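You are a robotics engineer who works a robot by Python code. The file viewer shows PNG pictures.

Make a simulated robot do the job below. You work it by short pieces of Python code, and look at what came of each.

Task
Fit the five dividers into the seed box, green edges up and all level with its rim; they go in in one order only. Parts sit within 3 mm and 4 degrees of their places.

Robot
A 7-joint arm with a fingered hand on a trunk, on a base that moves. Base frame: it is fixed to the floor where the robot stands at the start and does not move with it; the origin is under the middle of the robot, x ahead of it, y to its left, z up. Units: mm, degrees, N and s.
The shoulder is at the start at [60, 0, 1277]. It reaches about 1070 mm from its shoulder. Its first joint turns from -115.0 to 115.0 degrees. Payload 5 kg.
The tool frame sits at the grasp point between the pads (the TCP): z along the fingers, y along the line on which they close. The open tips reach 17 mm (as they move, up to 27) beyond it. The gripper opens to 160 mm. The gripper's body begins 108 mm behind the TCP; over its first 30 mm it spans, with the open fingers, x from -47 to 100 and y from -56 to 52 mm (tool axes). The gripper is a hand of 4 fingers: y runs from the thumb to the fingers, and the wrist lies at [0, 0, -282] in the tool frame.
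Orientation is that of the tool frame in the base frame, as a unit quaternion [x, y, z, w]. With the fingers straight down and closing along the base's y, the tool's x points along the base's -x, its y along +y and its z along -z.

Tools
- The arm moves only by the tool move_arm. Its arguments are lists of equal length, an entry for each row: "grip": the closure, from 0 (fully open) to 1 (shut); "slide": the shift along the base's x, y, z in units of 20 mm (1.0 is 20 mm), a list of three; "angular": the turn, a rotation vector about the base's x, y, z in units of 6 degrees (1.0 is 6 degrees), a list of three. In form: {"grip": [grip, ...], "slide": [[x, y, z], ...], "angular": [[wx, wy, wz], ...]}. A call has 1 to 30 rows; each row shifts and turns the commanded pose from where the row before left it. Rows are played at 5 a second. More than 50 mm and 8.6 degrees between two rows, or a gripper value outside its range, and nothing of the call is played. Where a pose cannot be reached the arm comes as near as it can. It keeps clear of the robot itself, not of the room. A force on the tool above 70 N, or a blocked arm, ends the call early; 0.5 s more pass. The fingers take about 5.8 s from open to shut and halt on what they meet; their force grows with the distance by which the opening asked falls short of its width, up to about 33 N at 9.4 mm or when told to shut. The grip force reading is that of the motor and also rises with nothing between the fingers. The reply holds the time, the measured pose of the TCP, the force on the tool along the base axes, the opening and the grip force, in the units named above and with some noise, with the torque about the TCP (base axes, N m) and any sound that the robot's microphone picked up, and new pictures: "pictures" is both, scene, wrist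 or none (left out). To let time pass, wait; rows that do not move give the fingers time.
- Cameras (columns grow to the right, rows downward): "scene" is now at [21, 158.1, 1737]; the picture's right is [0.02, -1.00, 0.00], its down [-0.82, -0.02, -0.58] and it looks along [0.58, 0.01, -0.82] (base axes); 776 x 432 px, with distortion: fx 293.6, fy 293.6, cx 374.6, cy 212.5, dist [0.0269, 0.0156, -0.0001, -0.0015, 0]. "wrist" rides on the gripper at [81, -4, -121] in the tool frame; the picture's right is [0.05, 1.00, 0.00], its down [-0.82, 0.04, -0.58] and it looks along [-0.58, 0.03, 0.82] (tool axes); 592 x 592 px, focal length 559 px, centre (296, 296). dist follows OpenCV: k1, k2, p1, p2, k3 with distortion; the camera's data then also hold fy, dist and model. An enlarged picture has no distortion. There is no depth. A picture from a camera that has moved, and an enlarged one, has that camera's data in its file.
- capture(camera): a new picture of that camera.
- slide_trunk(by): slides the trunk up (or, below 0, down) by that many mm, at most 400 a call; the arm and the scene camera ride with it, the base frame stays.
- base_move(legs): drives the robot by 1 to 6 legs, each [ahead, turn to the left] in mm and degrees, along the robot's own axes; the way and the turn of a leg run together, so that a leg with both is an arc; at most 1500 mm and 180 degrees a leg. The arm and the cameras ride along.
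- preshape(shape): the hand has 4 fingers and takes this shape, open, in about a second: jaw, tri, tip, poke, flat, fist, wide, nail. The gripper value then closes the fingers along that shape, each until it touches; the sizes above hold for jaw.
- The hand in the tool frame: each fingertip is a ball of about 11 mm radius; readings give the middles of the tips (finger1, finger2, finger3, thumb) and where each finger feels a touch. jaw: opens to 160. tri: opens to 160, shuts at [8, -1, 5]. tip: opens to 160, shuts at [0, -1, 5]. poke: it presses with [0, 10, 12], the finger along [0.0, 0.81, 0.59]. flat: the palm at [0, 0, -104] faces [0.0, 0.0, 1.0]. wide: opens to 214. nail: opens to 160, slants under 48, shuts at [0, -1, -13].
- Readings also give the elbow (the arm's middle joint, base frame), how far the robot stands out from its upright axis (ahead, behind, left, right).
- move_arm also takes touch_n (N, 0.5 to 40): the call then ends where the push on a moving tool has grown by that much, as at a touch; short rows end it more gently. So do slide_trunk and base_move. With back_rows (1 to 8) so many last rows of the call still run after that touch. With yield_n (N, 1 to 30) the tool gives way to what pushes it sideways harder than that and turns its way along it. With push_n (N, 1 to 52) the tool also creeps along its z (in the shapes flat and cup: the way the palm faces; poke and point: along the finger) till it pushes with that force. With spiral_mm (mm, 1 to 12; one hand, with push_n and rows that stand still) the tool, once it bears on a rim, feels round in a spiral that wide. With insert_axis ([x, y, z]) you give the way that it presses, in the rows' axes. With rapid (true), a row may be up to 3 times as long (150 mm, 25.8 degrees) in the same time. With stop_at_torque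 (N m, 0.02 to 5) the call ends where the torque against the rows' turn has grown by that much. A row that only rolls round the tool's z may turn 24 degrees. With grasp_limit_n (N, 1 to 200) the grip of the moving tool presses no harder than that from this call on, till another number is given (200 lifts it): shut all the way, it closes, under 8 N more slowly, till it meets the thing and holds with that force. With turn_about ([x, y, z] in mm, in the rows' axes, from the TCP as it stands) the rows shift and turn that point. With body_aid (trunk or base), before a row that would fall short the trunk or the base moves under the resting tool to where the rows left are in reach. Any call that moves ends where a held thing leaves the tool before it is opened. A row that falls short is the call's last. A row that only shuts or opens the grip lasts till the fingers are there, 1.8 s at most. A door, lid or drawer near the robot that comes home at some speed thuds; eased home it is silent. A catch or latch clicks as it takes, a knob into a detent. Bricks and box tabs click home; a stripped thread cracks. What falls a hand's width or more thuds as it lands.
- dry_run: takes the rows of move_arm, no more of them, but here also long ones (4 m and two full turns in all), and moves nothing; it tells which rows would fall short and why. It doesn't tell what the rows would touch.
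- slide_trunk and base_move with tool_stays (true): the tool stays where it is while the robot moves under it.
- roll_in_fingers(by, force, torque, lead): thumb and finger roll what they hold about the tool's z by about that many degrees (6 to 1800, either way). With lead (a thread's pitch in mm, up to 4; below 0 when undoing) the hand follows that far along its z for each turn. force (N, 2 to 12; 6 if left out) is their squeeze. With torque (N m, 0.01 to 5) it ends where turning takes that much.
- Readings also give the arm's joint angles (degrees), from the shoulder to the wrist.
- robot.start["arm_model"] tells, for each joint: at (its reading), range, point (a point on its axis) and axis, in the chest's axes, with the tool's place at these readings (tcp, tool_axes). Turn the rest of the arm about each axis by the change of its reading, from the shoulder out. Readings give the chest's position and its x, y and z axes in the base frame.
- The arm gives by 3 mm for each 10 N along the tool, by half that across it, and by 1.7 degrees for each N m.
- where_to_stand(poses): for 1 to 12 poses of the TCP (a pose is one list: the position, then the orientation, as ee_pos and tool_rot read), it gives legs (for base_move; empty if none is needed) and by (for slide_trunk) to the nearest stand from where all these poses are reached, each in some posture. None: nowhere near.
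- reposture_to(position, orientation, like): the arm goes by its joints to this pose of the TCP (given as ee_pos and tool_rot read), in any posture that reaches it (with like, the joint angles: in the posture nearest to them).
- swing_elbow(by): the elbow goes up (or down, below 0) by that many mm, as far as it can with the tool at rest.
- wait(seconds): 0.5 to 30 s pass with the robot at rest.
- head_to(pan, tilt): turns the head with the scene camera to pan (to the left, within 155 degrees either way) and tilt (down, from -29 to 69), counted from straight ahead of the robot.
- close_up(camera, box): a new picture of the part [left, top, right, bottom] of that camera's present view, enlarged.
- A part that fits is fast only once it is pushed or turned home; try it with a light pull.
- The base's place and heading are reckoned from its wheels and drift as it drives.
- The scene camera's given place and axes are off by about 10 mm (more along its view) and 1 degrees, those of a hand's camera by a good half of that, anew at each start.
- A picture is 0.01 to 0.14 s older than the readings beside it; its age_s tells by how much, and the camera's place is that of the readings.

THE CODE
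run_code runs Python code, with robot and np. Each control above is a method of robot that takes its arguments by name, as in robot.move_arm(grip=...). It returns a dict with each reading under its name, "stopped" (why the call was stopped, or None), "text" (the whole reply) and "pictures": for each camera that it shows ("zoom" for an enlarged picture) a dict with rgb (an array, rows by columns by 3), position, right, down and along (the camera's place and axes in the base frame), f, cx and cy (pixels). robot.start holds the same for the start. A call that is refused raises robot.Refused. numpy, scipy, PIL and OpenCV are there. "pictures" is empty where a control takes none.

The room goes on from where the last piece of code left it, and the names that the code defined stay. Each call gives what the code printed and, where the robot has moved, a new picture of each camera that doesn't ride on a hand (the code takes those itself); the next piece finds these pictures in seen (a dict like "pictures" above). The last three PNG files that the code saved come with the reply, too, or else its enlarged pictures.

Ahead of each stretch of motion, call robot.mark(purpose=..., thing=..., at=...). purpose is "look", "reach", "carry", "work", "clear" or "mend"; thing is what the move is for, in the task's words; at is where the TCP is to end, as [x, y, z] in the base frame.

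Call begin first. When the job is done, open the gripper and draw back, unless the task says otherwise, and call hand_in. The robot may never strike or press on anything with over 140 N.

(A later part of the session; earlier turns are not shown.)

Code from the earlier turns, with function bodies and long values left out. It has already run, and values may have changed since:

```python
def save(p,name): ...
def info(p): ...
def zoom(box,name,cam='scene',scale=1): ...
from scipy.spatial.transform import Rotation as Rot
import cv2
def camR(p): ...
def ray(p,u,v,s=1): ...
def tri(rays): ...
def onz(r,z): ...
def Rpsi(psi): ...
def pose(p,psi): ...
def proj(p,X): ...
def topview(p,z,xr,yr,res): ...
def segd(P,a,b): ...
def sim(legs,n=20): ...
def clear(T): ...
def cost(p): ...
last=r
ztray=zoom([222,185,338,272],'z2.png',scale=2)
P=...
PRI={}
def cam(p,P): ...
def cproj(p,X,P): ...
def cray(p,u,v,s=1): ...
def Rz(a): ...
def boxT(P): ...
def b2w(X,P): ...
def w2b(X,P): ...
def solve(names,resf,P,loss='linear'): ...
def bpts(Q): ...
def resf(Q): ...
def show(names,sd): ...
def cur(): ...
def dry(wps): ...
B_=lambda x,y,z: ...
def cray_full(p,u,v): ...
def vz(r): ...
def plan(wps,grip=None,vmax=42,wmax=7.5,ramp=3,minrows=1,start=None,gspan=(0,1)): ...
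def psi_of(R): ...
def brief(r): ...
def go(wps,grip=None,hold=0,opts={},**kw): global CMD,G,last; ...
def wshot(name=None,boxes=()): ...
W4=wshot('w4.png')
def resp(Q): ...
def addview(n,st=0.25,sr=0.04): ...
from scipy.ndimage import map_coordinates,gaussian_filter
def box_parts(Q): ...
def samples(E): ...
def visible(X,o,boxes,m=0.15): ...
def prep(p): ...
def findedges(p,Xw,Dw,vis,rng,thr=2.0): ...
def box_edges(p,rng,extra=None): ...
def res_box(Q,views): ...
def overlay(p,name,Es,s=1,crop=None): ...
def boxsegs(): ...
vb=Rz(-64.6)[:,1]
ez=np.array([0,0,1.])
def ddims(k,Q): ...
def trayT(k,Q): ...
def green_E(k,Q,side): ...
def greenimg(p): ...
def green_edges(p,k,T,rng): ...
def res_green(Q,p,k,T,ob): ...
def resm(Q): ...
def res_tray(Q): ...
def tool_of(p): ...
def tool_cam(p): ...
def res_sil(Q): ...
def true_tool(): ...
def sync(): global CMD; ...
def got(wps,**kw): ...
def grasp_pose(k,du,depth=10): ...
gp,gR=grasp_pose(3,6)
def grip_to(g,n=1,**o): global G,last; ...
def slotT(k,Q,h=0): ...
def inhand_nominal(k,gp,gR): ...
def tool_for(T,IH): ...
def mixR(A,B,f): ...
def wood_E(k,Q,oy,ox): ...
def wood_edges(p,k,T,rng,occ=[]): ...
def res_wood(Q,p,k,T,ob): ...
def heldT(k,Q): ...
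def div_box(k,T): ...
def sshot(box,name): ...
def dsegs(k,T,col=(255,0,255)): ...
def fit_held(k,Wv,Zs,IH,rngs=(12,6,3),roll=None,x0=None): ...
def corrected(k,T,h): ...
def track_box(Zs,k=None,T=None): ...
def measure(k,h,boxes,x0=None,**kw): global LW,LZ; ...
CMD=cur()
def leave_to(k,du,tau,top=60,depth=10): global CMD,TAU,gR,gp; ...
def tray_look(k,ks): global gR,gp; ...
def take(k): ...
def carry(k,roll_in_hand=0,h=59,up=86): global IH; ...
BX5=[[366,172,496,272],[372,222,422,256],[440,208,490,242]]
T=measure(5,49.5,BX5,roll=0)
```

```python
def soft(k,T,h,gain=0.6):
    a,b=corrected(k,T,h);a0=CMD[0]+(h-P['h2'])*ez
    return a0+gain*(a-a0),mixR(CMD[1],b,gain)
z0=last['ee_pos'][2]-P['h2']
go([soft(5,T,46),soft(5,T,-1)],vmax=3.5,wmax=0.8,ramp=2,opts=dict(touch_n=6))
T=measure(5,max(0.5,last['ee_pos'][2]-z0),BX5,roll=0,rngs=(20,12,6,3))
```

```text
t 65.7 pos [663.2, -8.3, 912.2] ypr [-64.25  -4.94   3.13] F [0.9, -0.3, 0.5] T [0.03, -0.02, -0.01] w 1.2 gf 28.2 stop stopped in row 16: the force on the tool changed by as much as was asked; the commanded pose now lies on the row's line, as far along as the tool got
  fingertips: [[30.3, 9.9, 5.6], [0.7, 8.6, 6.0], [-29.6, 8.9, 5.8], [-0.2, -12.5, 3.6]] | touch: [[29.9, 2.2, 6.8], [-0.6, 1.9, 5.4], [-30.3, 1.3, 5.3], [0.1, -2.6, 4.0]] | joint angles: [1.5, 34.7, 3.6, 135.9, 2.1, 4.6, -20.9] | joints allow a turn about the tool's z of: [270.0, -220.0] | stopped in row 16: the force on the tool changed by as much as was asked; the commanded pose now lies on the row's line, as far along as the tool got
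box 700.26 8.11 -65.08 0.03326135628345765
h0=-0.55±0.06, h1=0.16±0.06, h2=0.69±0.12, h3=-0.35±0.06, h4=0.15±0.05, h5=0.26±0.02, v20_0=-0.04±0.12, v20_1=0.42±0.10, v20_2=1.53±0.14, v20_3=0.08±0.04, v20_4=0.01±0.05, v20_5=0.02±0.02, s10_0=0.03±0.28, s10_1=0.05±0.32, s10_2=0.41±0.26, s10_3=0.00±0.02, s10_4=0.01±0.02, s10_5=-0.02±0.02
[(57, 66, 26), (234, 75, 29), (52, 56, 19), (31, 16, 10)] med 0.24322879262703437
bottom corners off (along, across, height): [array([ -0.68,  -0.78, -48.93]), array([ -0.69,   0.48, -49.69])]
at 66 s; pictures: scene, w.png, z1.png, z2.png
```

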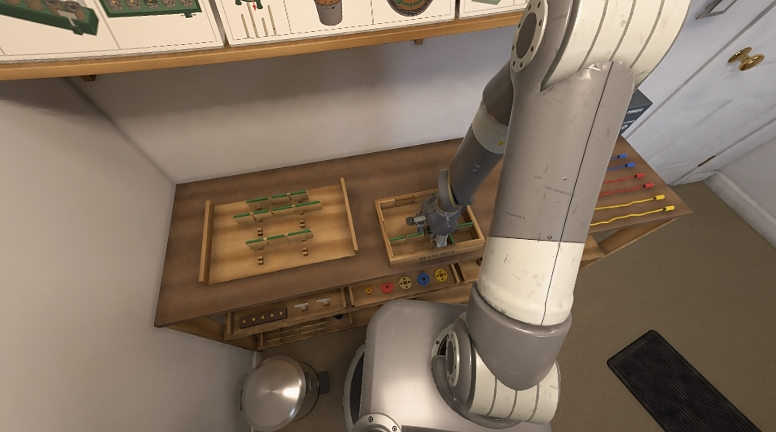

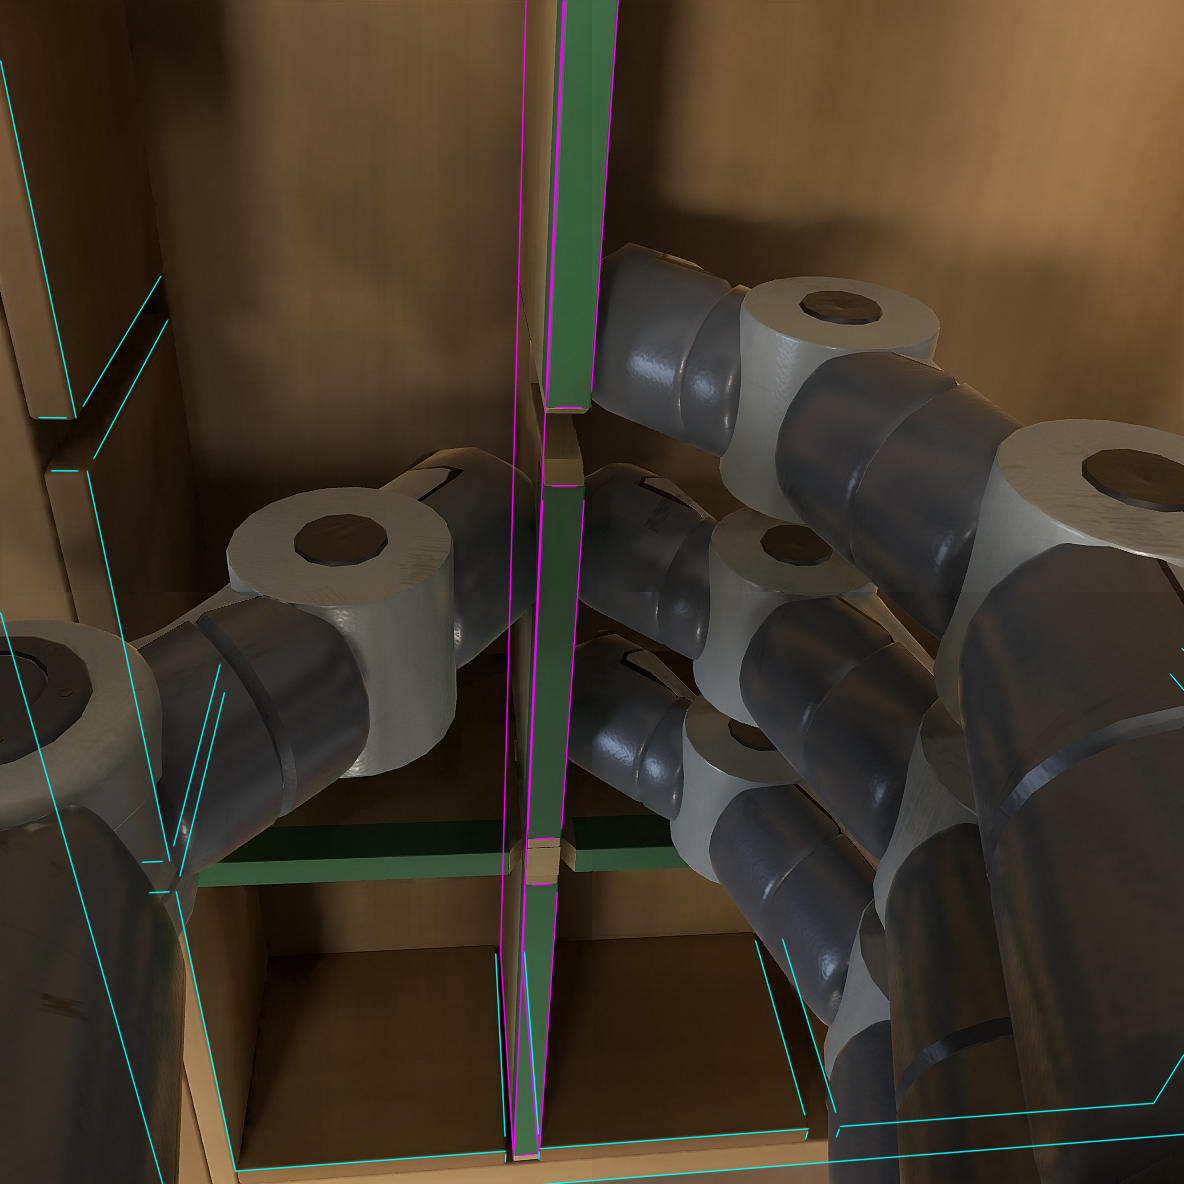

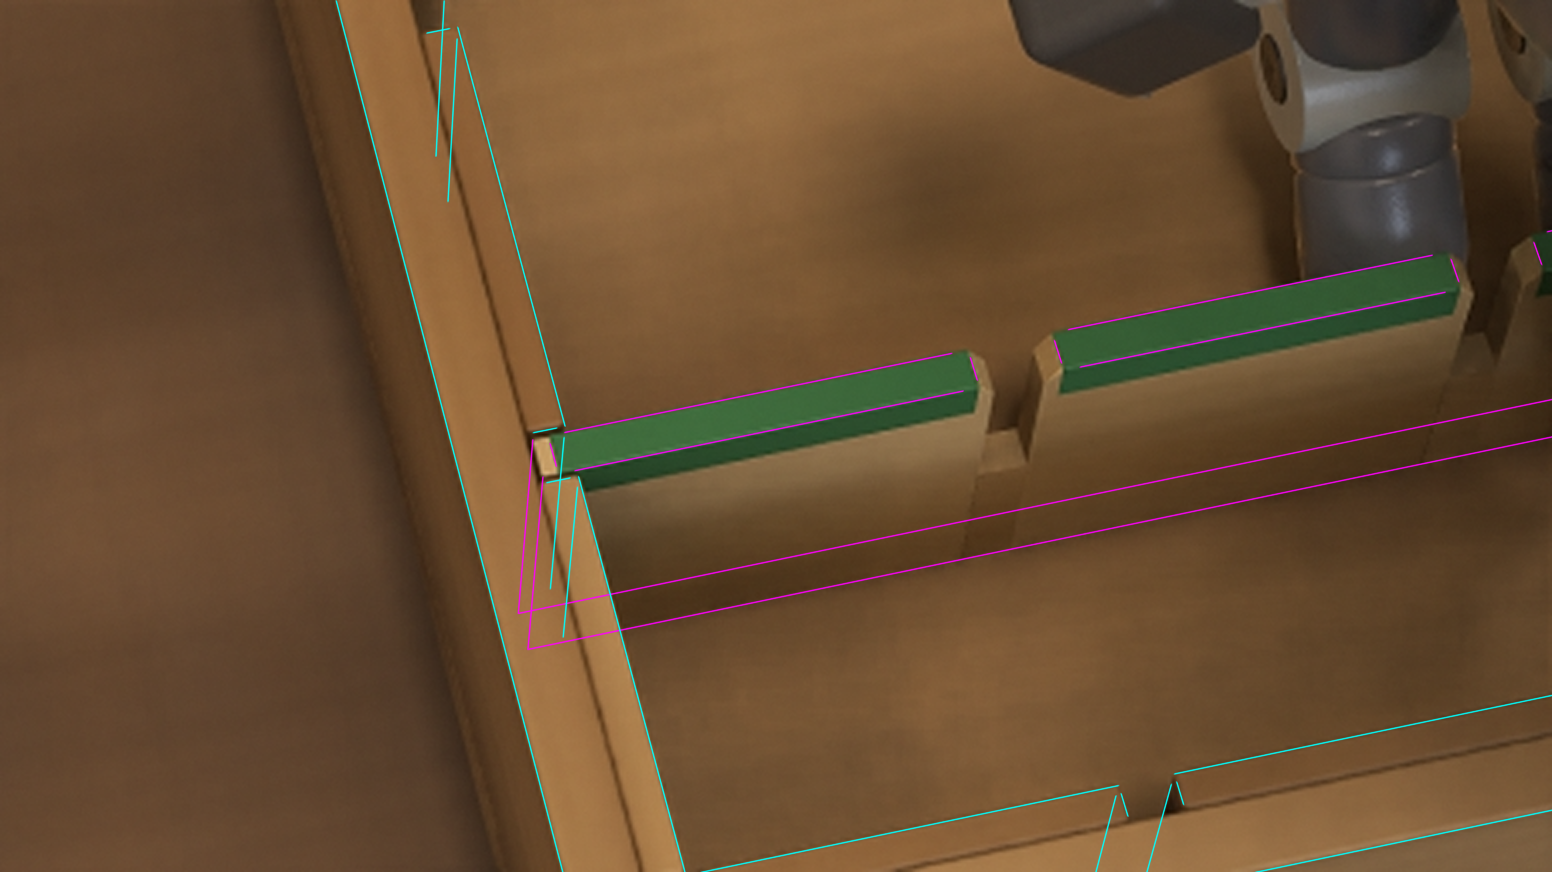

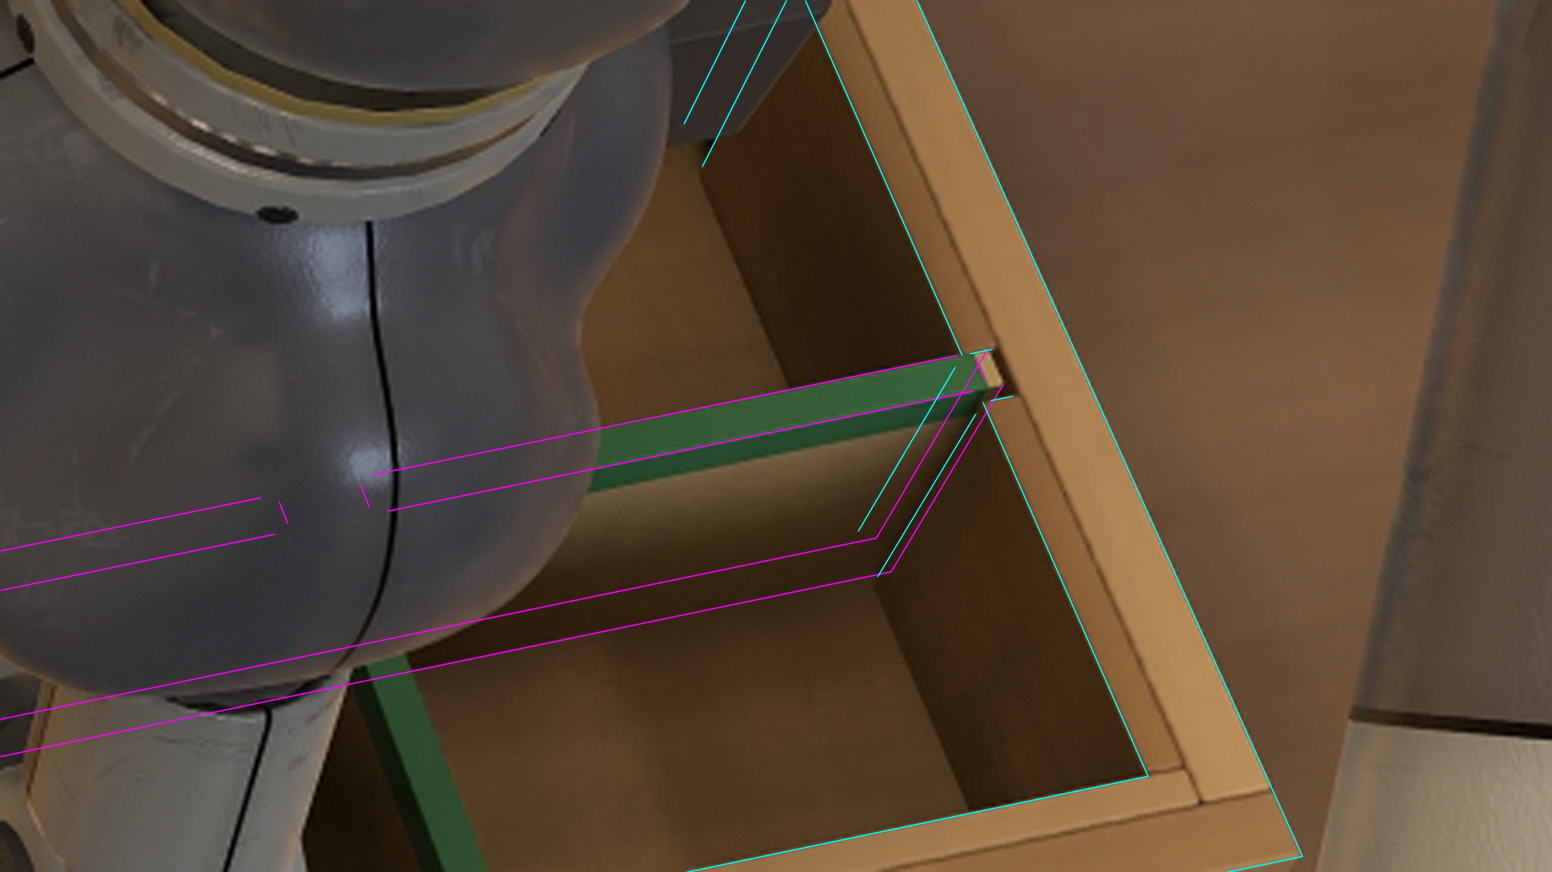

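```python
leave_to(1,-9,-6.5,depth=8.5);PLACED=[3,5]
Wv=tray_look(1,[1,2])
z=sshot([368,180,490,270],'z1.png')
R,t=tool_cam(Wv)
for n,uv,x in [('th dip',(288,537),13),('th pip',(-45,692),15)]:
    o,d=cray(Wv,*uv);o=(o-t)@R;d=d@R;q=o+d*(x-o[0])/d[0];w=gR.apply(q)+gp-trayT(1,P)[1];print(n,q,w@vb,w[2])
```

```text
t 66.9 pos [663.2, -8.1, 912.1] ypr [-64.25  -4.94   3.13] F [-0.2, 0.1, 0.4] T [0.01, 0.0, -0.02] w 14.4 gf 0.0 stop None
  mean force: [0.03, -0.36, 0.31] | fingertips: [[29.8, 17.6, 7.1], [-0.3, 17.0, 5.4], [-29.8, 17.3, 6.2], [0.2, -20.0, 3.7]] | joint angles: [1.4, 34.7, 3.5, 135.9, 2.1, 4.5, -20.9] | joints allow a turn about the tool's z of: [270.0, -220.0]
t 67.9 pos [664.2, -6.3, 943.7] ypr [-64.25  -5.14   3.01] F [0.8, 0.4, 0.3] T [0.02, 0.02, -0.04] w 14.5 gf 0.1 stop None
  fingertips: [[29.8, 17.6, 7.1], [-0.3, 17.0, 5.4], [-29.8, 17.3, 6.2], [0.2, -20.0, 3.7]] | joint angles: [1.3, 29.2, 3.5, 136.8, 0.8, 9.8, -22.0] | joints allow a turn about the tool's z of: [270.0, -210.0]
t 71.6 pos [679.9, 517.9, 946.7] ypr [-64.55  -6.01   2.86] F [-0.1, -0.4, -0.2] T [0.01, -0.01, 0.0] w 14.5 gf 0.1 stop None
  fingertips: [[29.8, 17.6, 7.1], [-0.3, 17.0, 5.4], [-29.8, 17.3, 6.2], [0.2, -20.0, 3.7]] | joint angles: [-55.3, 60.3, -8.6, 67.8, -9.1, 54.5, 16.1] | joints allow a turn about the tool's z of: [200.0, -210.0]
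v21_0=-0.37±0.25, v21_1=0.45±0.15, v21_2=-0.79±0.16, v21_3=-0.01±0.06, v21_4=-0.03±0.09, v21_5=-0.08±0.02
{1: (71, 0.27), 2: (36, 0.1)}
cmd-true [-0.96 -0.07  0.81] [-0.09  0.03 -0.33]
th dip [ 13.   -31.89 -16.45] -33.25449349272 8.266537747756047
th pip [ 15.   -54.96 -47.4 ] -59.650585733238394 36.40469451692559
at 72 s; pictures: scene, w.png, z1.png
```

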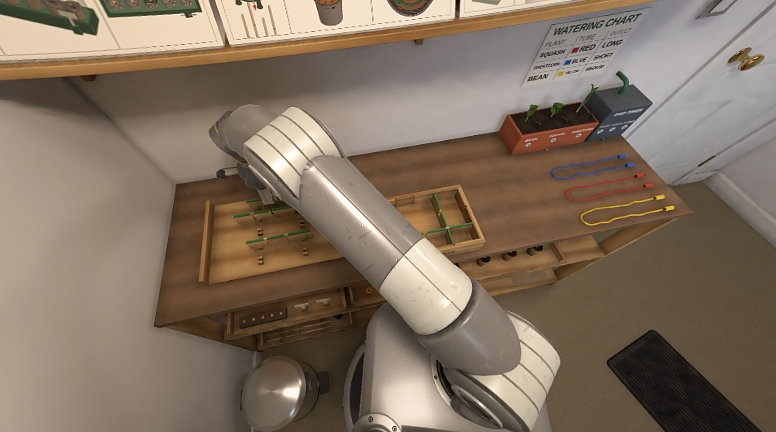

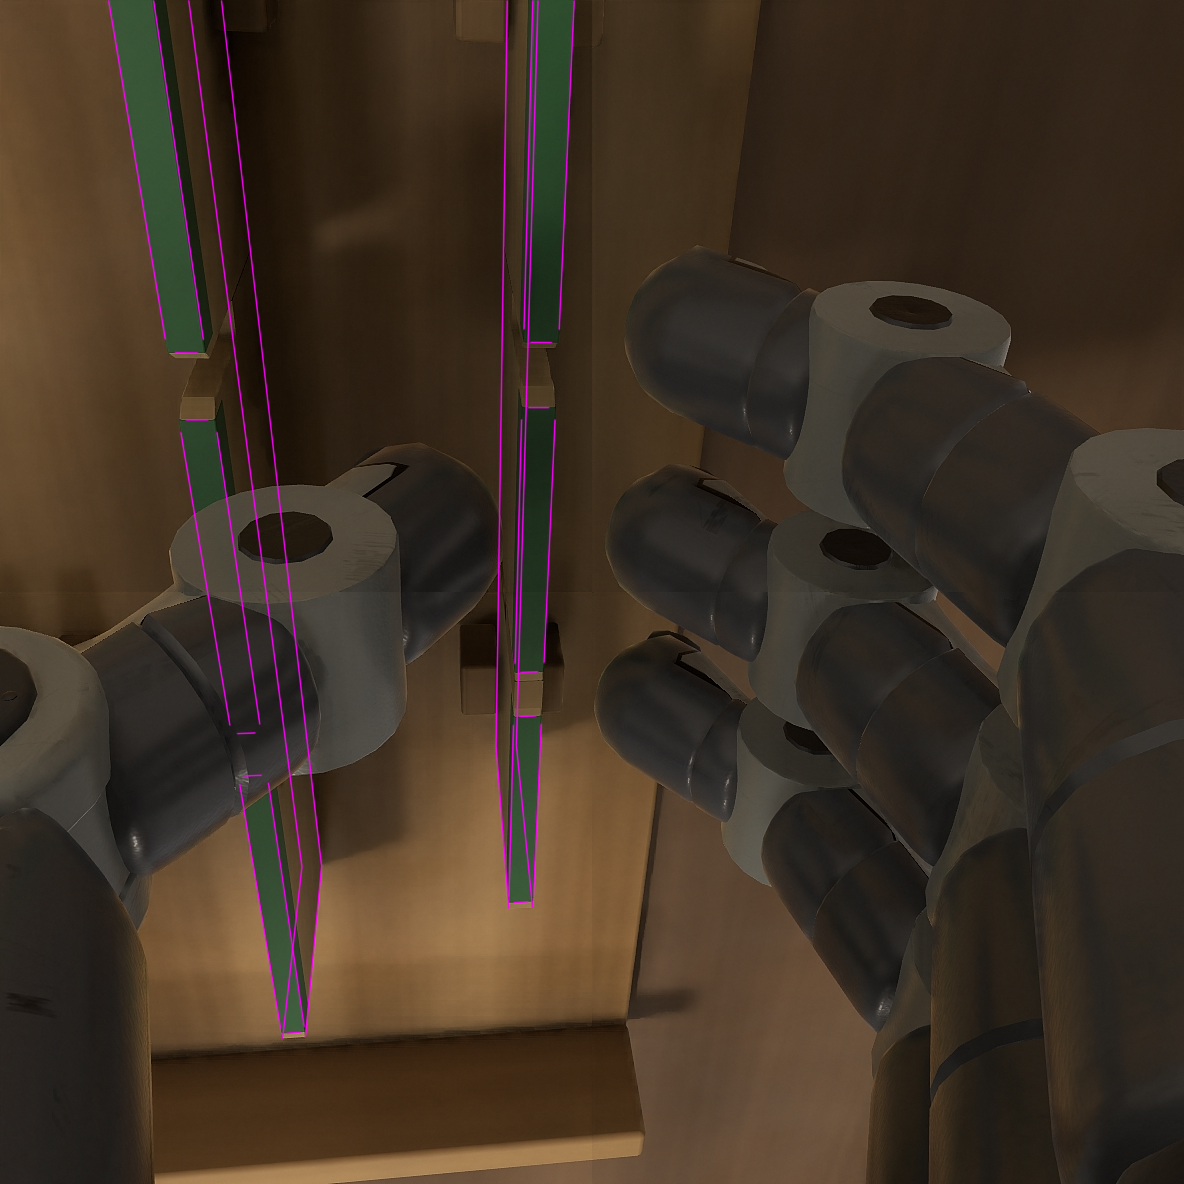

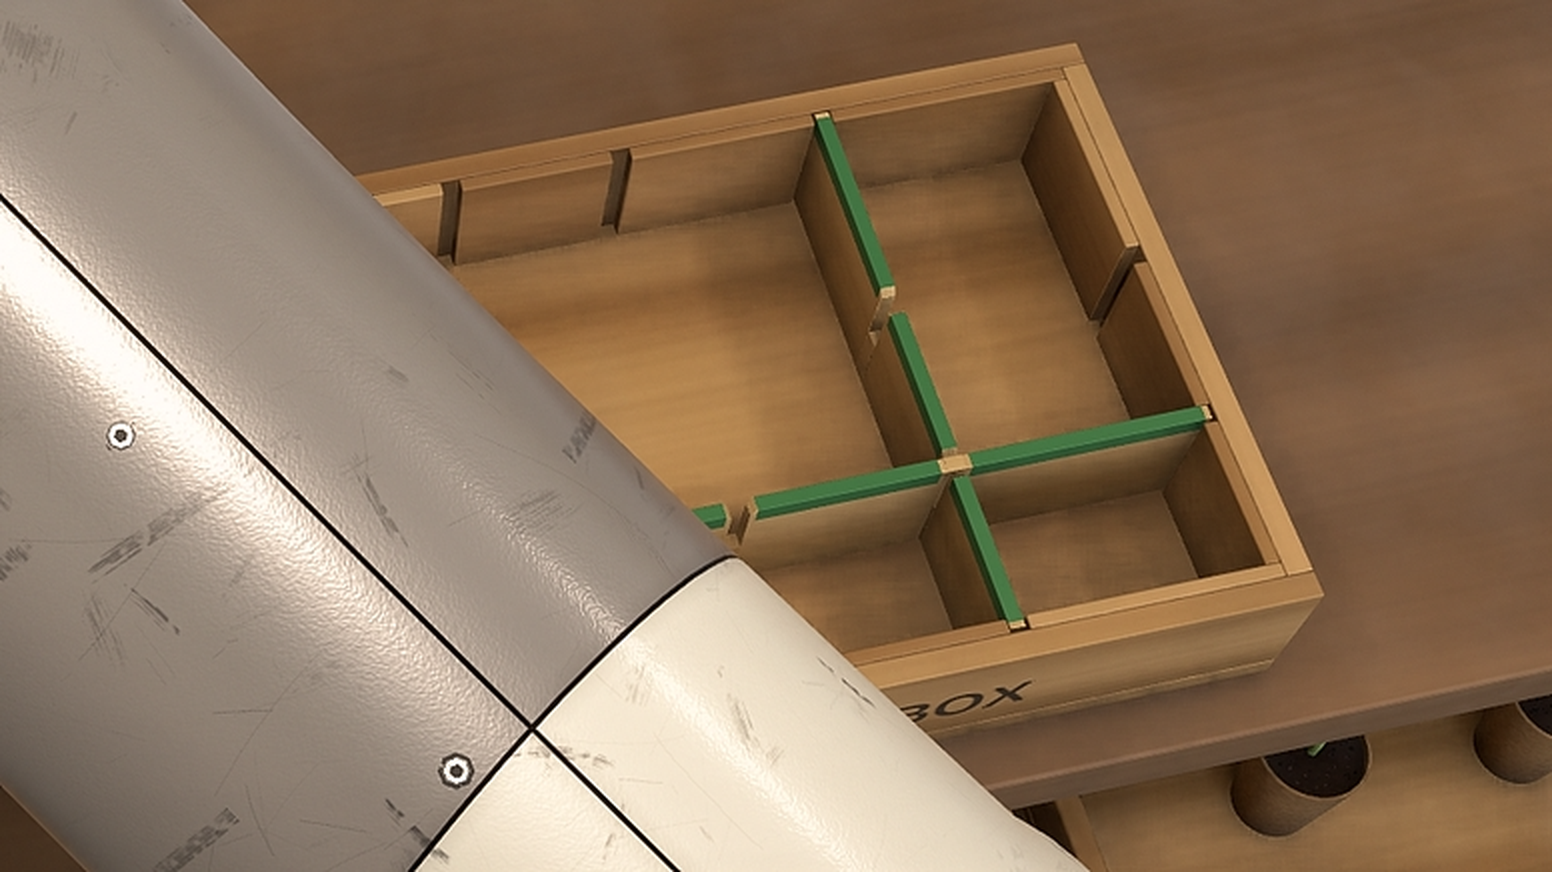

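```python
X,e=tri([cray(ztray,1512,652,2),cray(W4,398,77)]);print('rail top',X,e)
def take(k):
    got([(gp+18*ez,gR),(gp,gR)],vmax=12,wmax=2.5,ramp=1,opts=dict(touch_n=8))
    if last['stopped']: return False
    grip_to(1.0,2,grasp_limit_n=22);return len(last.get('touch',[]))>=4
BX1=[[366,172,496,272],[385,228,440,266]]
if X[2]<925 and take(1):
    carry(1,h=58,up=78)
    T=measure(1,59,BX1,rngs=(20,12,6,3))
```

```text
rail top [557.01 210.73 904.04] [0.3, 0.3]
t 73.3 pos [681.0, 518.3, 911.9] ypr [-65.32  -6.02   2.81] F [-0.4, 0.6, 0.2] T [-0.02, -0.01, 0.0] w 14.5 gf 0.0 stop None
  fingertips: [[29.8, 17.6, 7.1], [-0.3, 17.0, 5.4], [-29.8, 17.3, 6.2], [0.2, -20.0, 3.7]] | joint angles: [-55.1, 63.7, -8.4, 66.6, -8.2, 51.9, 17.5] | joints allow a turn about the tool's z of: [190.0, -210.0]
t 74.8 pos [680.6, 518.2, 911.7] ypr [-65.32  -6.02   2.81] F [0.5, -0.7, 0.2] T [-0.01, 0.01, 0.0] w 0.3 gf 22.6 stop None
  mean force: [-0.07, -0.09, 0.18] | fingertips: [[30.3, 9.1, 6.2], [0.0, 10.5, 6.3], [-30.2, 10.4, 5.6], [0.8, -13.0, 4.1]] | touch: [[29.8, 1.7, 4.5], [0.0, 2.0, 4.6], [-30.3, 2.5, 6.1], [-0.3, -3.1, 4.7]] | joint angles: [-55.1, 63.7, -8.4, 66.6, -8.2, 51.9, 17.5] | joints allow a turn about the tool's z of: [190.0, -210.0]
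t 75.8 pos [679.6, 519.3, 935.1] ypr [-65.23  -6.02   2.82] F [-0.5, 0.1, -0.3] T [-0.02, 0.01, -0.02] w 0.2 gf 21.7 stop None
  fingertips: [[30.3, 9.1, 6.2], [0.0, 10.5, 6.3], [-30.2, 10.4, 5.6], [0.8, -13.0, 4.1]] | touch: [[29.5, 1.4, 4.3], [0.8, 2.3, 5.2], [-30.5, 2.9, 4.9], [-0.3, -3.2, 4.8]] | joint angles: [-55.3, 61.4, -8.6, 67.5, -8.8, 53.5, 17.0] | joints allow a turn about the tool's z of: [190.0, -210.0]
t 80.5 pos [674.9, 84.2, 970.7] ypr [-154.93   -2.95   -6.39] F [-0.8, 0.1, 0.7] T [0.0, -0.02, -0.04] w 0.2 gf 21.8 stop None
  mean force: [0.31, 0.12, -0.77] | fingertips: [[30.3, 9.1, 6.2], [0.0, 10.5, 6.3], [-30.2, 10.4, 5.6], [0.8, -13.0, 4.1]] | touch: [[29.9, 1.6, 4.8], [-0.4, 2.4, 5.0], [-30.3, 1.9, 4.6], [-0.5, -2.5, 4.1]] | joint angles: [-49.8, 34.3, -33.2, 126.2, 16.9, 31.1, 63.3] | joints allow a turn about the tool's z of: [180.0, -300.0]
box 700.15 7.78 -65.12 0.2546402034317742
roll scan -0.39999999999999414 285.98825 131.56274
h0=2.82±0.30, h1=1.26±0.18, h2=58.74±0.47, h3=-0.47±0.11, h4=0.32±0.17, h5=0.11±0.09, v22_0=1.00±0.31, v22_1=0.98±0.39, v22_2=0.08±0.48, v22_3=-0.02±0.10, v22_4=-0.08±0.11, v22_5=-0.09±0.08, s11_0=0.01±0.36, s11_1=-0.03±0.34, s11_2=-0.05±0.46, s11_3=-0.00±0.02, s11_4=0.00±0.02, s11_5=0.00±0.03
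[(26, 49, 28), (71, 0, 0), (39, 0, 0)] med 0.24986624666886914
bottom corners off (along, across, height): [array([2.54, 0.66, 9.29]), array([2.54, 1.03, 8.18])]
at 81 s; pictures: scene, w.png, z1.png
```

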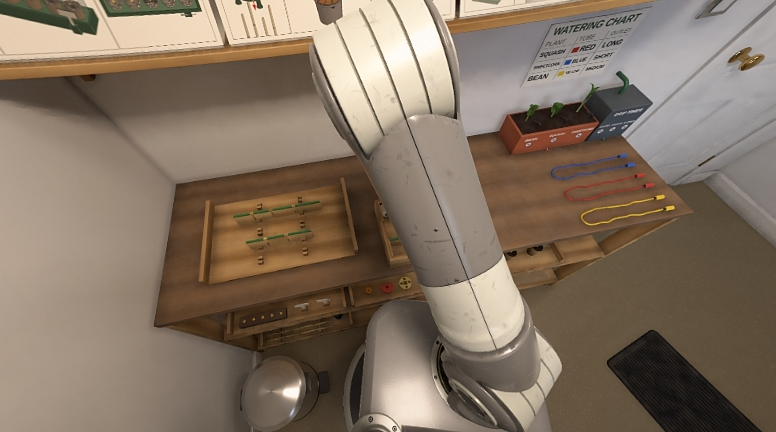

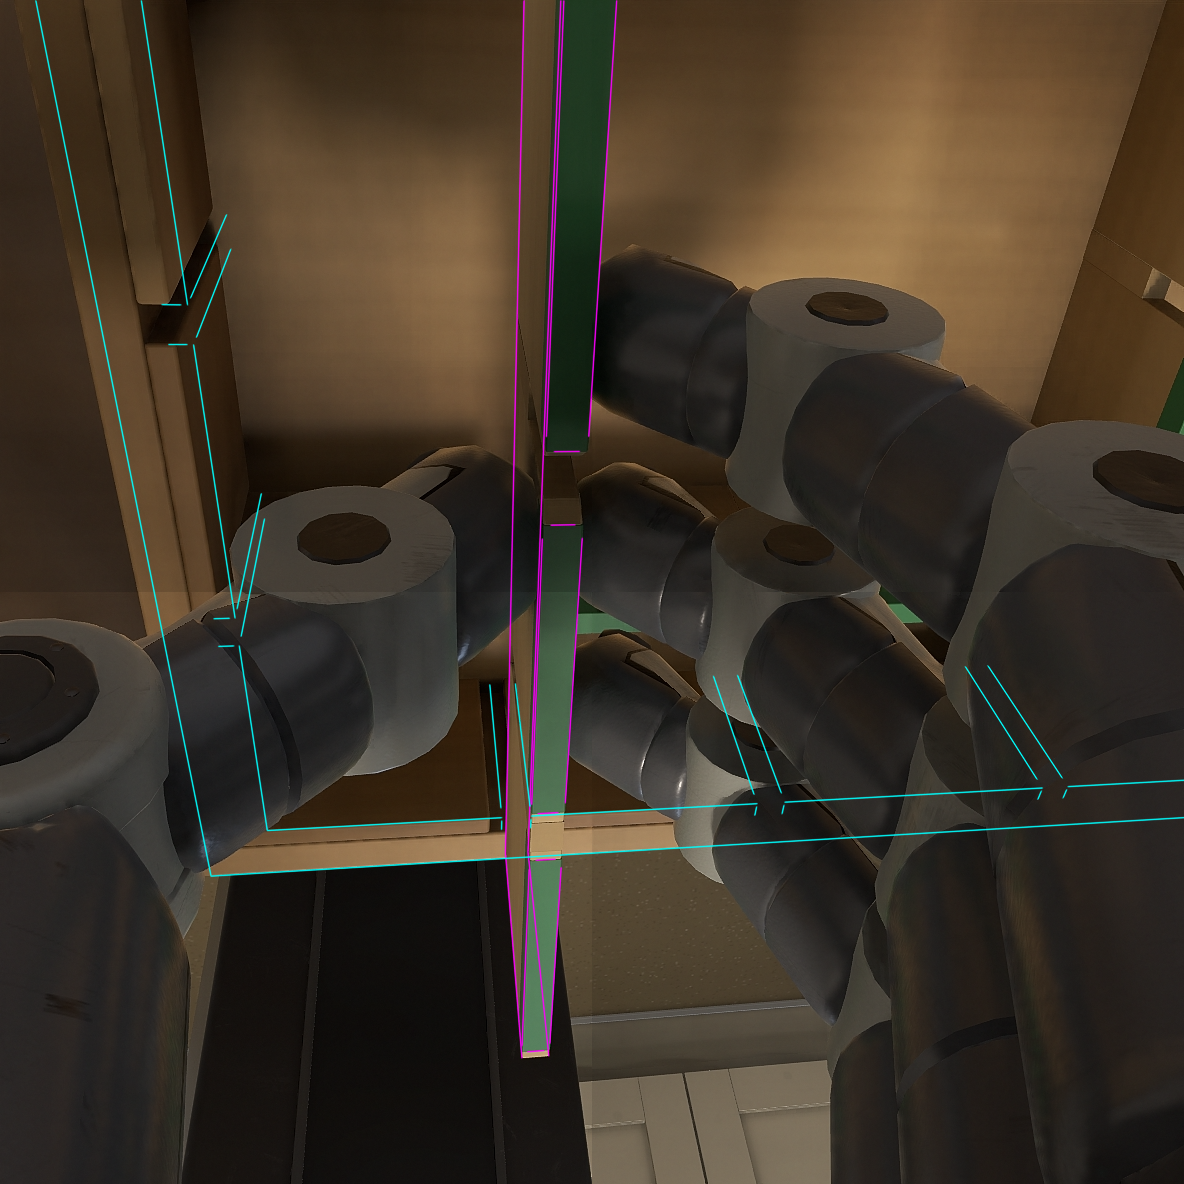

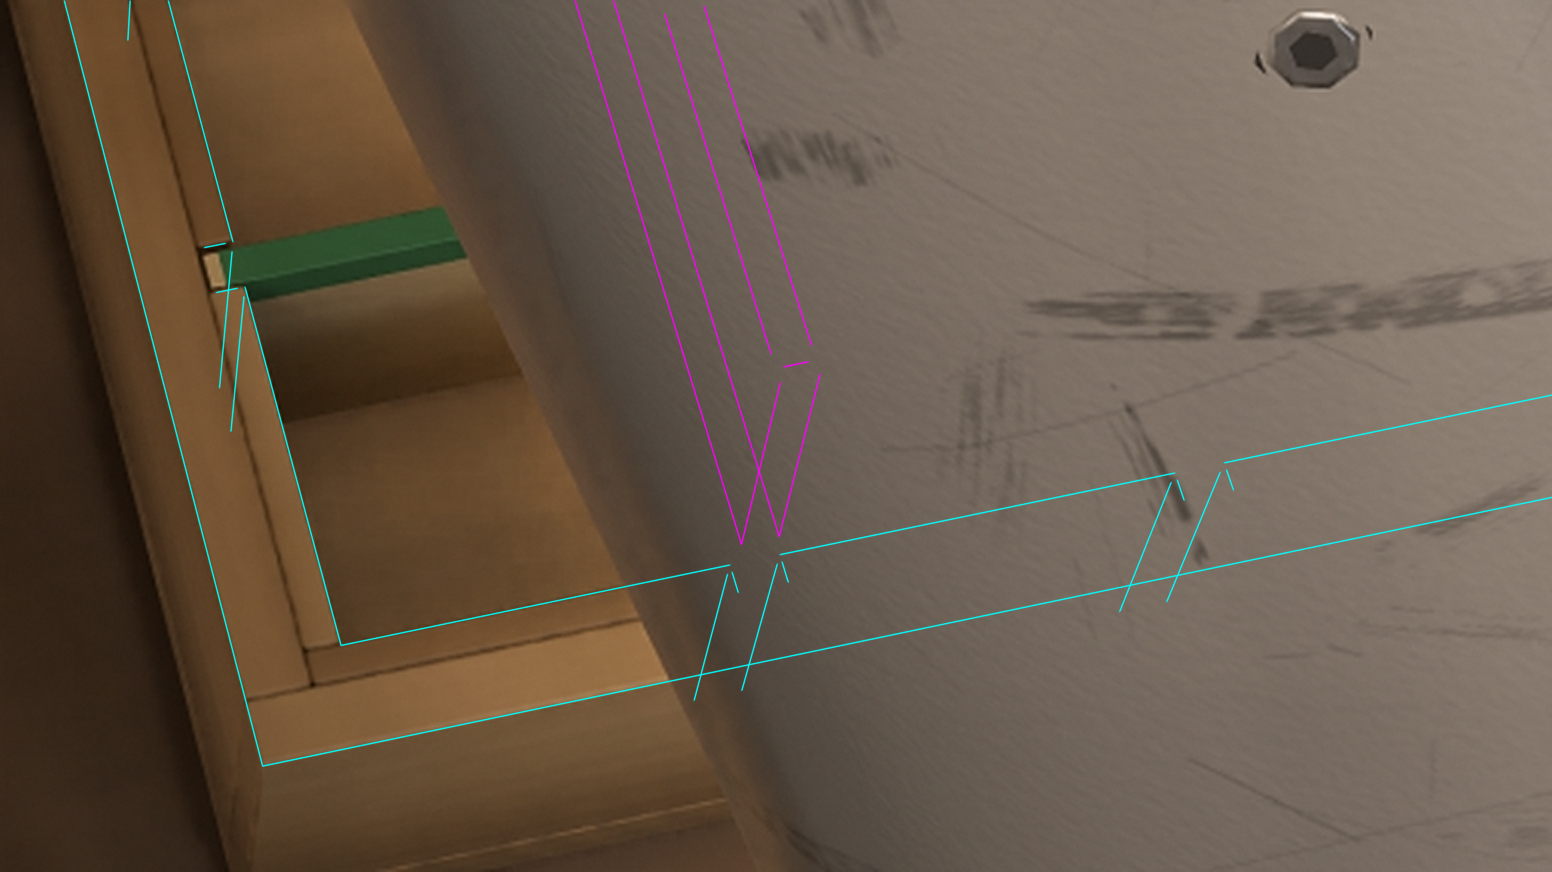

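```python
P.update(bx=700.26,by=8.11,ba=-65.09)
_bp=box_parts
def box_parts(Q):
    b,E=_bp(Q);return b,[(a,c,n*3 if n>3 else 4) for a,c,n in E]
def box_edges(p,rng,extra=None):
    boxes,E=box_parts(P);X,D=samples(E);R,t=boxT(P);o=cam(p,P)[0]
    vis=visible(X,w2b(o,P),boxes+p.get('occ',[]))
    if p['k']=='w' and p['st']['grip_width']<5:
        uv=np.clip(cproj(p,b2w(X,P),P),0,1183).astype(int);vis&=HM[uv[:,1],uv[:,0]]==0
    p['be']=findedges(p,b2w(X,P),D@R.T,vis,rng,thr=1.2)
HM=np.zeros((1184,1184),np.uint8)
cv2.fillPoly(HM,[np.array([(0,605),(140,620),(215,580),(225,510),(330,475),(420,438),(500,440),(545,480),(545,615),(470,680),(460,750),(370,790),(215,875),(205,940),(200,1184),(0,1184)]),
  np.array([(585,250),(630,232),(760,270),(880,268),(955,305),(975,375),(1040,410),(1184,410),(1184,1184),(820,1184),(820,1030),(710,890),(665,860),(660,815),(560,765),(570,630)])],1)
def box_shift(Wv,k,T):
    prep(Wv);boxes,E=box_parts(P);X,D=samples(E);R,t=boxT(P);addview(Wv['id']);best=[]
    for i in range(6): P[f"{Wv['id']}_{i}"]=0
    vis=visible(X,w2b(cam(Wv,P)[0],P),boxes+[div_box(k,T)]+[div_box(j,slotT(j,P,-1)) for j in PLACED]);Xw=b2w(X[vis],P);Dw=D[vis]@R.T
    uv=cproj(Wv,Xw,P);ok=(uv>25).all(1)&(uv<1158).all(1);q=np.clip(uv,0,1183).astype(int);ok&=cv2.dilate(HM,np.ones((31,31),np.uint8))[q[:,1],q[:,0]]==0
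    Xw,Dw=Xw[ok],Dw[ok];d=cproj(Wv,Xw+Dw,P)-cproj(Wv,Xw,P);d/=np.linalg.norm(d,axis=1)[:,None];n=np.c_[-d[:,1],d[:,0]]*2.5
    im=np.log(Wv['log'][...,0]+8);S=lambda q:map_coordinates(im,[q[:,1],q[:,0]],order=1,mode='nearest')
    for dx in np.arange(-4,4.1,.33):
        for dy in np.arange(-4,4.1,.33):
            for dz in(-1,0,1):
                u=cproj(Wv,Xw-[dx,dy,dz],P);best.append((np.minimum(abs(S(u+n)-S(u-n)),.25).sum(),dx,dy,dz))
    b=max(best);print('shift',np.round(b,2))
    for i in range(3): P[f"{Wv['id']}_{i}"]=b[1+i]
    return np.array(b[1:])
def fit_wrist(k,Wv,IHm):
    """pose of the held divider against the box from the wrist picture alone; IHm: divider in the camera"""
    addview(Wv['id'])
    def Tcam(): o,R,f=cam(Wv,P);return R@IHm[0],R@IHm[1]+o
    box_shift(Wv,k,Tcam());nm=addview(Wv['id'],2.0,0.15);PRI[nm[2]]=(0,1.0)
    for rng in(5,3,2.5):
        Wv['occ']=[div_box(k,Tcam())]+[div_box(j,slotT(j,P,-1)) for j in PLACED];box_edges(Wv,rng)
        sd=solve(nm,lambda Q:res_box(Q,[Wv]),P,loss=1.0)
    show(nm,sd);print(len(Wv['be']),np.median(abs(res_box(P,[Wv]))))
    R,t=Tcam();Rs,ts=slotT(k,P);x0=np.r_[Rs.T@(t-ts),Rot.from_matrix(Rs.T@R).as_rotvec(degrees=True)]
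    hn=[f'h{i}' for i in range(6)];P.update(zip(hn,x0))
    for n,x in zip(hn,x0): PRI[n]=(x,3)
    for rng in(14,7,3):
        T=heldT(k,P);g=green_edges(Wv,k,T,rng);w=wood_edges(Wv,k,T,min(rng,7),box_parts(P)[0]+Wv['occ'][1:])
        sd=solve(hn,lambda Q:np.r_[res_green(Q,Wv,k,heldT(k,Q),g)*1.5,res_wood(Q,Wv,k,heldT(k,Q),w)],P,loss=max(1,rng/3))
    show(hn,sd);T=heldT(k,P);a=ddims(k,P)[0]
    print('bottom corners off (along, across, height):',[(Rs.T@(T[0]@[s*a,0,-50]+T[1]-ts))-[s*a,0,0] for s in(-1,1)])
    overlay(Wv,'w.png',[dsegs(k,T),boxsegs()]);return T
def in_cam(Wv,T): o,R,f=cam(Wv,P);return R.T@T[0],R.T@(T[1]-o)
IHm=in_cam(LW,T)
T=fit_wrist(1,LW,IHm)
```

```text
shift [33.09  1.94 -1.36 -1.  ]
v22_0=2.23±0.21, v22_1=-0.81±0.26, v22_2=-0.67±0.36, v22_3=-0.13±0.07, v22_4=0.03±0.09, v22_5=-0.02±0.04
160 0.2465650540425648
h0=2.69±0.23, h1=-1.37±0.06, h2=58.23±0.33, h3=-0.52±0.06, h4=0.47±0.13, h5=0.15±0.03
bottom corners off (along, across, height): [array([ 2.28, -2.07,  9.05]), array([ 2.28, -1.56,  7.41])]
at 81 s; pictures: w.png
```

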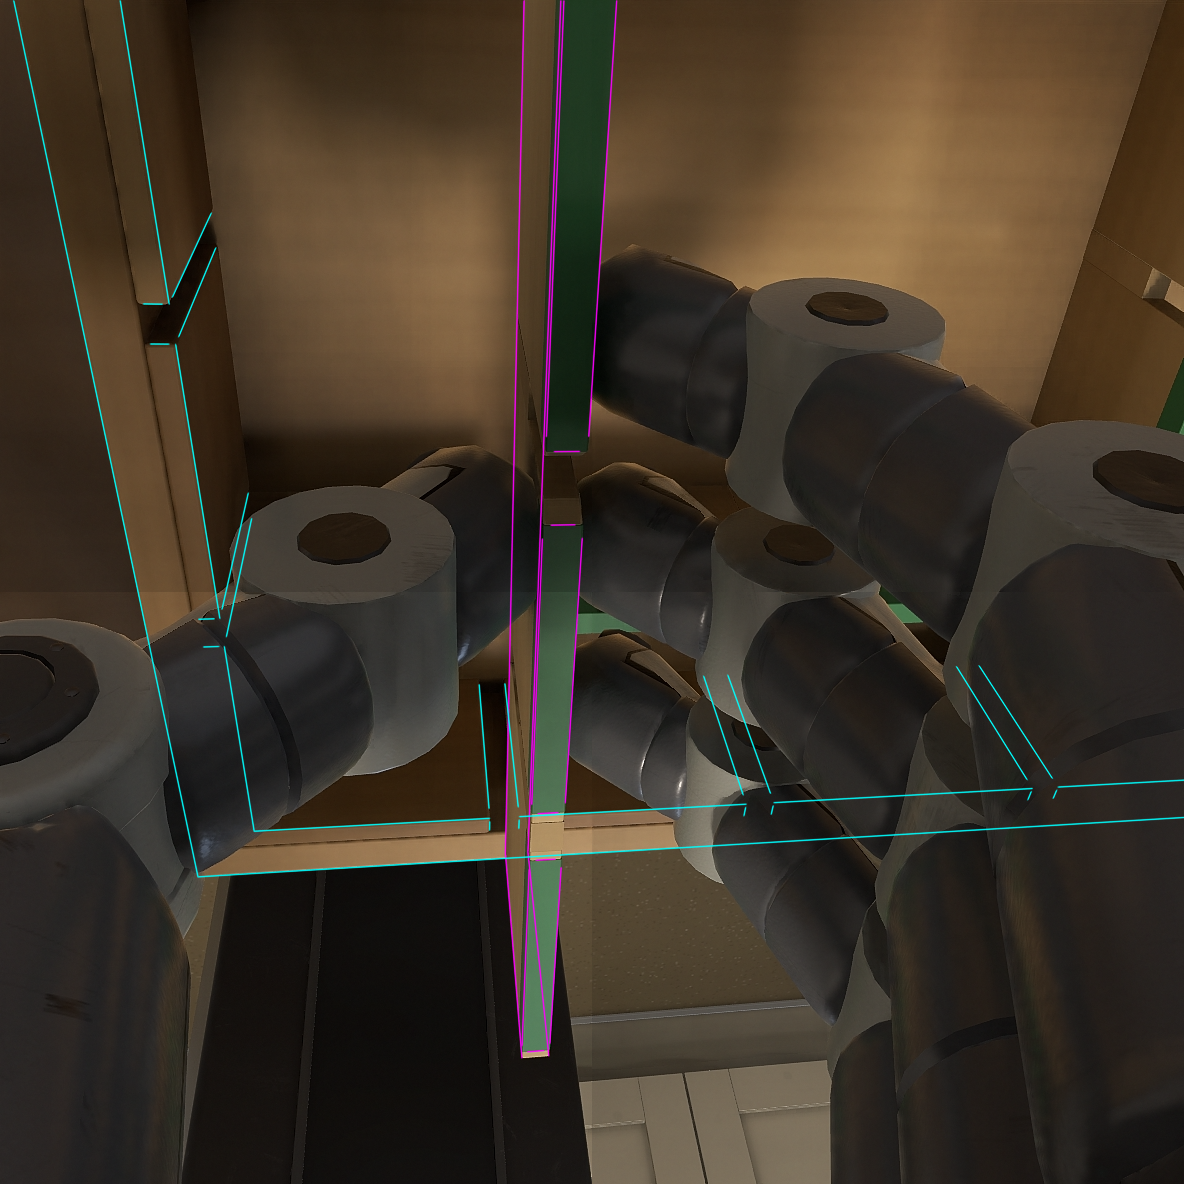

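```python
IHm=in_cam(LW,T)
def wmeasure(k):
    global LW,IHm
    LW=wshot();T=fit_wrist(k,LW,IHm);IHm=in_cam(LW,T);return T
go([soft(1,T,53,0.9)],vmax=2.5,wmax=1,ramp=1,hold=1)
T=wmeasure(1)
```

```text
t 81.6 pos [672.5, 83.3, 965.5] ypr [-155.39   -2.74   -6.09] F [0.6, -0.5, -1.0] T [0.01, -0.01, -0.01] w 0.2 gf 22.2 stop None
  fingertips: [[30.3, 9.1, 6.2], [0.0, 10.5, 6.3], [-30.2, 10.4, 5.6], [0.8, -13.0, 4.1]] | touch: [[29.7, 2.0, 4.9], [-0.1, 1.9, 3.9], [-29.0, 1.8, 5.1], [0.0, -3.3, 5.8]] | joint angles: [-48.7, 34.5, -32.1, 126.8, 18.3, 29.9, 62.9] | joints allow a turn about the tool's z of: [180.0, -300.0]
shift [35.62  0.29 -1.36 -1.  ]
v23_0=0.97±0.19, v23_1=-0.75±0.26, v23_2=-0.69±0.35, v23_3=-0.16±0.07, v23_4=0.06±0.08, v23_5=-0.03±0.04
171 0.25189397506122174
h0=-0.69±0.24, h1=-1.06±0.05, h2=52.74±0.34, h3=-0.04±0.06, h4=0.44±0.14, h5=-0.29±0.02
bottom corners off (along, across, height): [array([-1.07, -0.59,  3.52]), array([-1.08, -1.59,  1.97])]
at 82 s; pictures: scene, w.png
```

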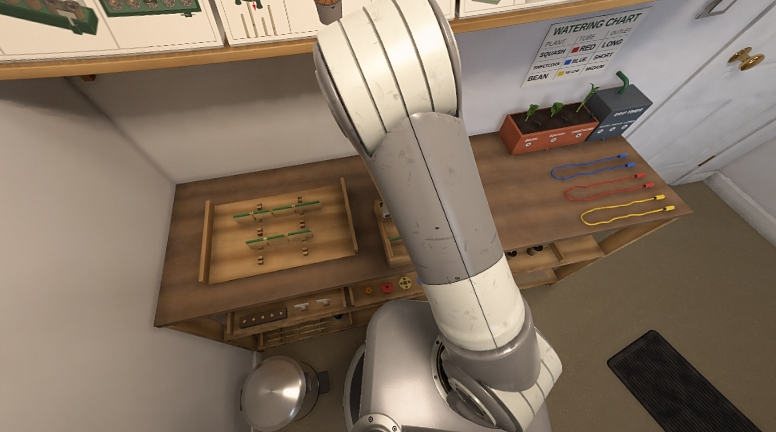

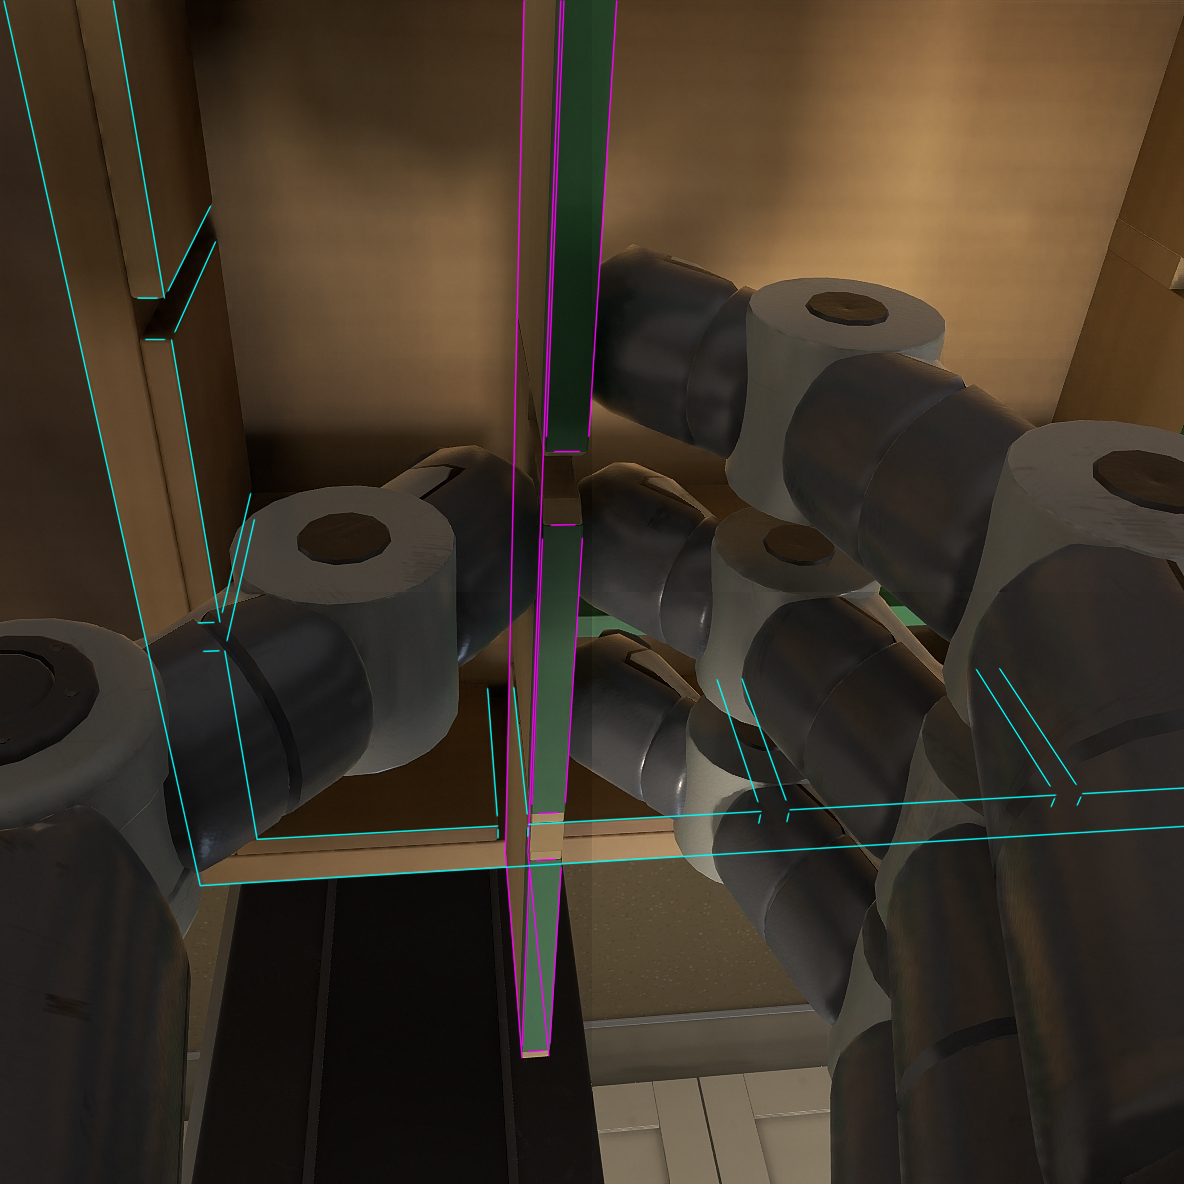

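```python
go([soft(1,T,51.6,0.8),soft(1,T,48.5,0.8)],vmax=1.3,wmax=0.5,ramp=0,hold=2)
T=wmeasure(1)
```

```text
t 82.9 pos [671.8, 86.5, 961.0] ypr [-155.04   -3.33   -5.49] F [0.7, -0.3, 0.3] T [0.03, -0.06, 0.01] w 0.2 gf 22.1 stop None
  mean force: [0.07, -0.05, 0.17] | fingertips: [[30.3, 9.1, 6.2], [0.0, 10.5, 6.3], [-30.2, 10.4, 5.6], [0.8, -13.0, 4.1]] | touch: [[29.3, 2.2, 5.1], [0.5, 2.7, 4.9], [-30.4, 2.2, 4.8], [0.0, -2.9, 5.1]] | joint angles: [-48.0, 34.7, -31.0, 127.1, 19.5, 28.2, 62.5] | joints allow a turn about the tool's z of: [170.0, -300.0]
shift [34.    1.61 -1.36  1.  ]
v24_0=2.06±0.19, v24_1=-0.74±0.25, v24_2=0.93±0.34, v24_3=-0.19±0.07, v24_4=0.12±0.08, v24_5=0.05±0.04
160 0.2541471635034383
h0=-0.37±0.25, h1=0.46±0.05, h2=47.68±0.36, h3=0.28±0.06, h4=-0.84±0.14, h5=0.69±0.02
bottom corners off (along, across, height): [array([ 0.38, -0.5 , -3.79]), array([ 0.35,  1.91, -0.85])]
at 83 s; pictures: scene, w.png
```

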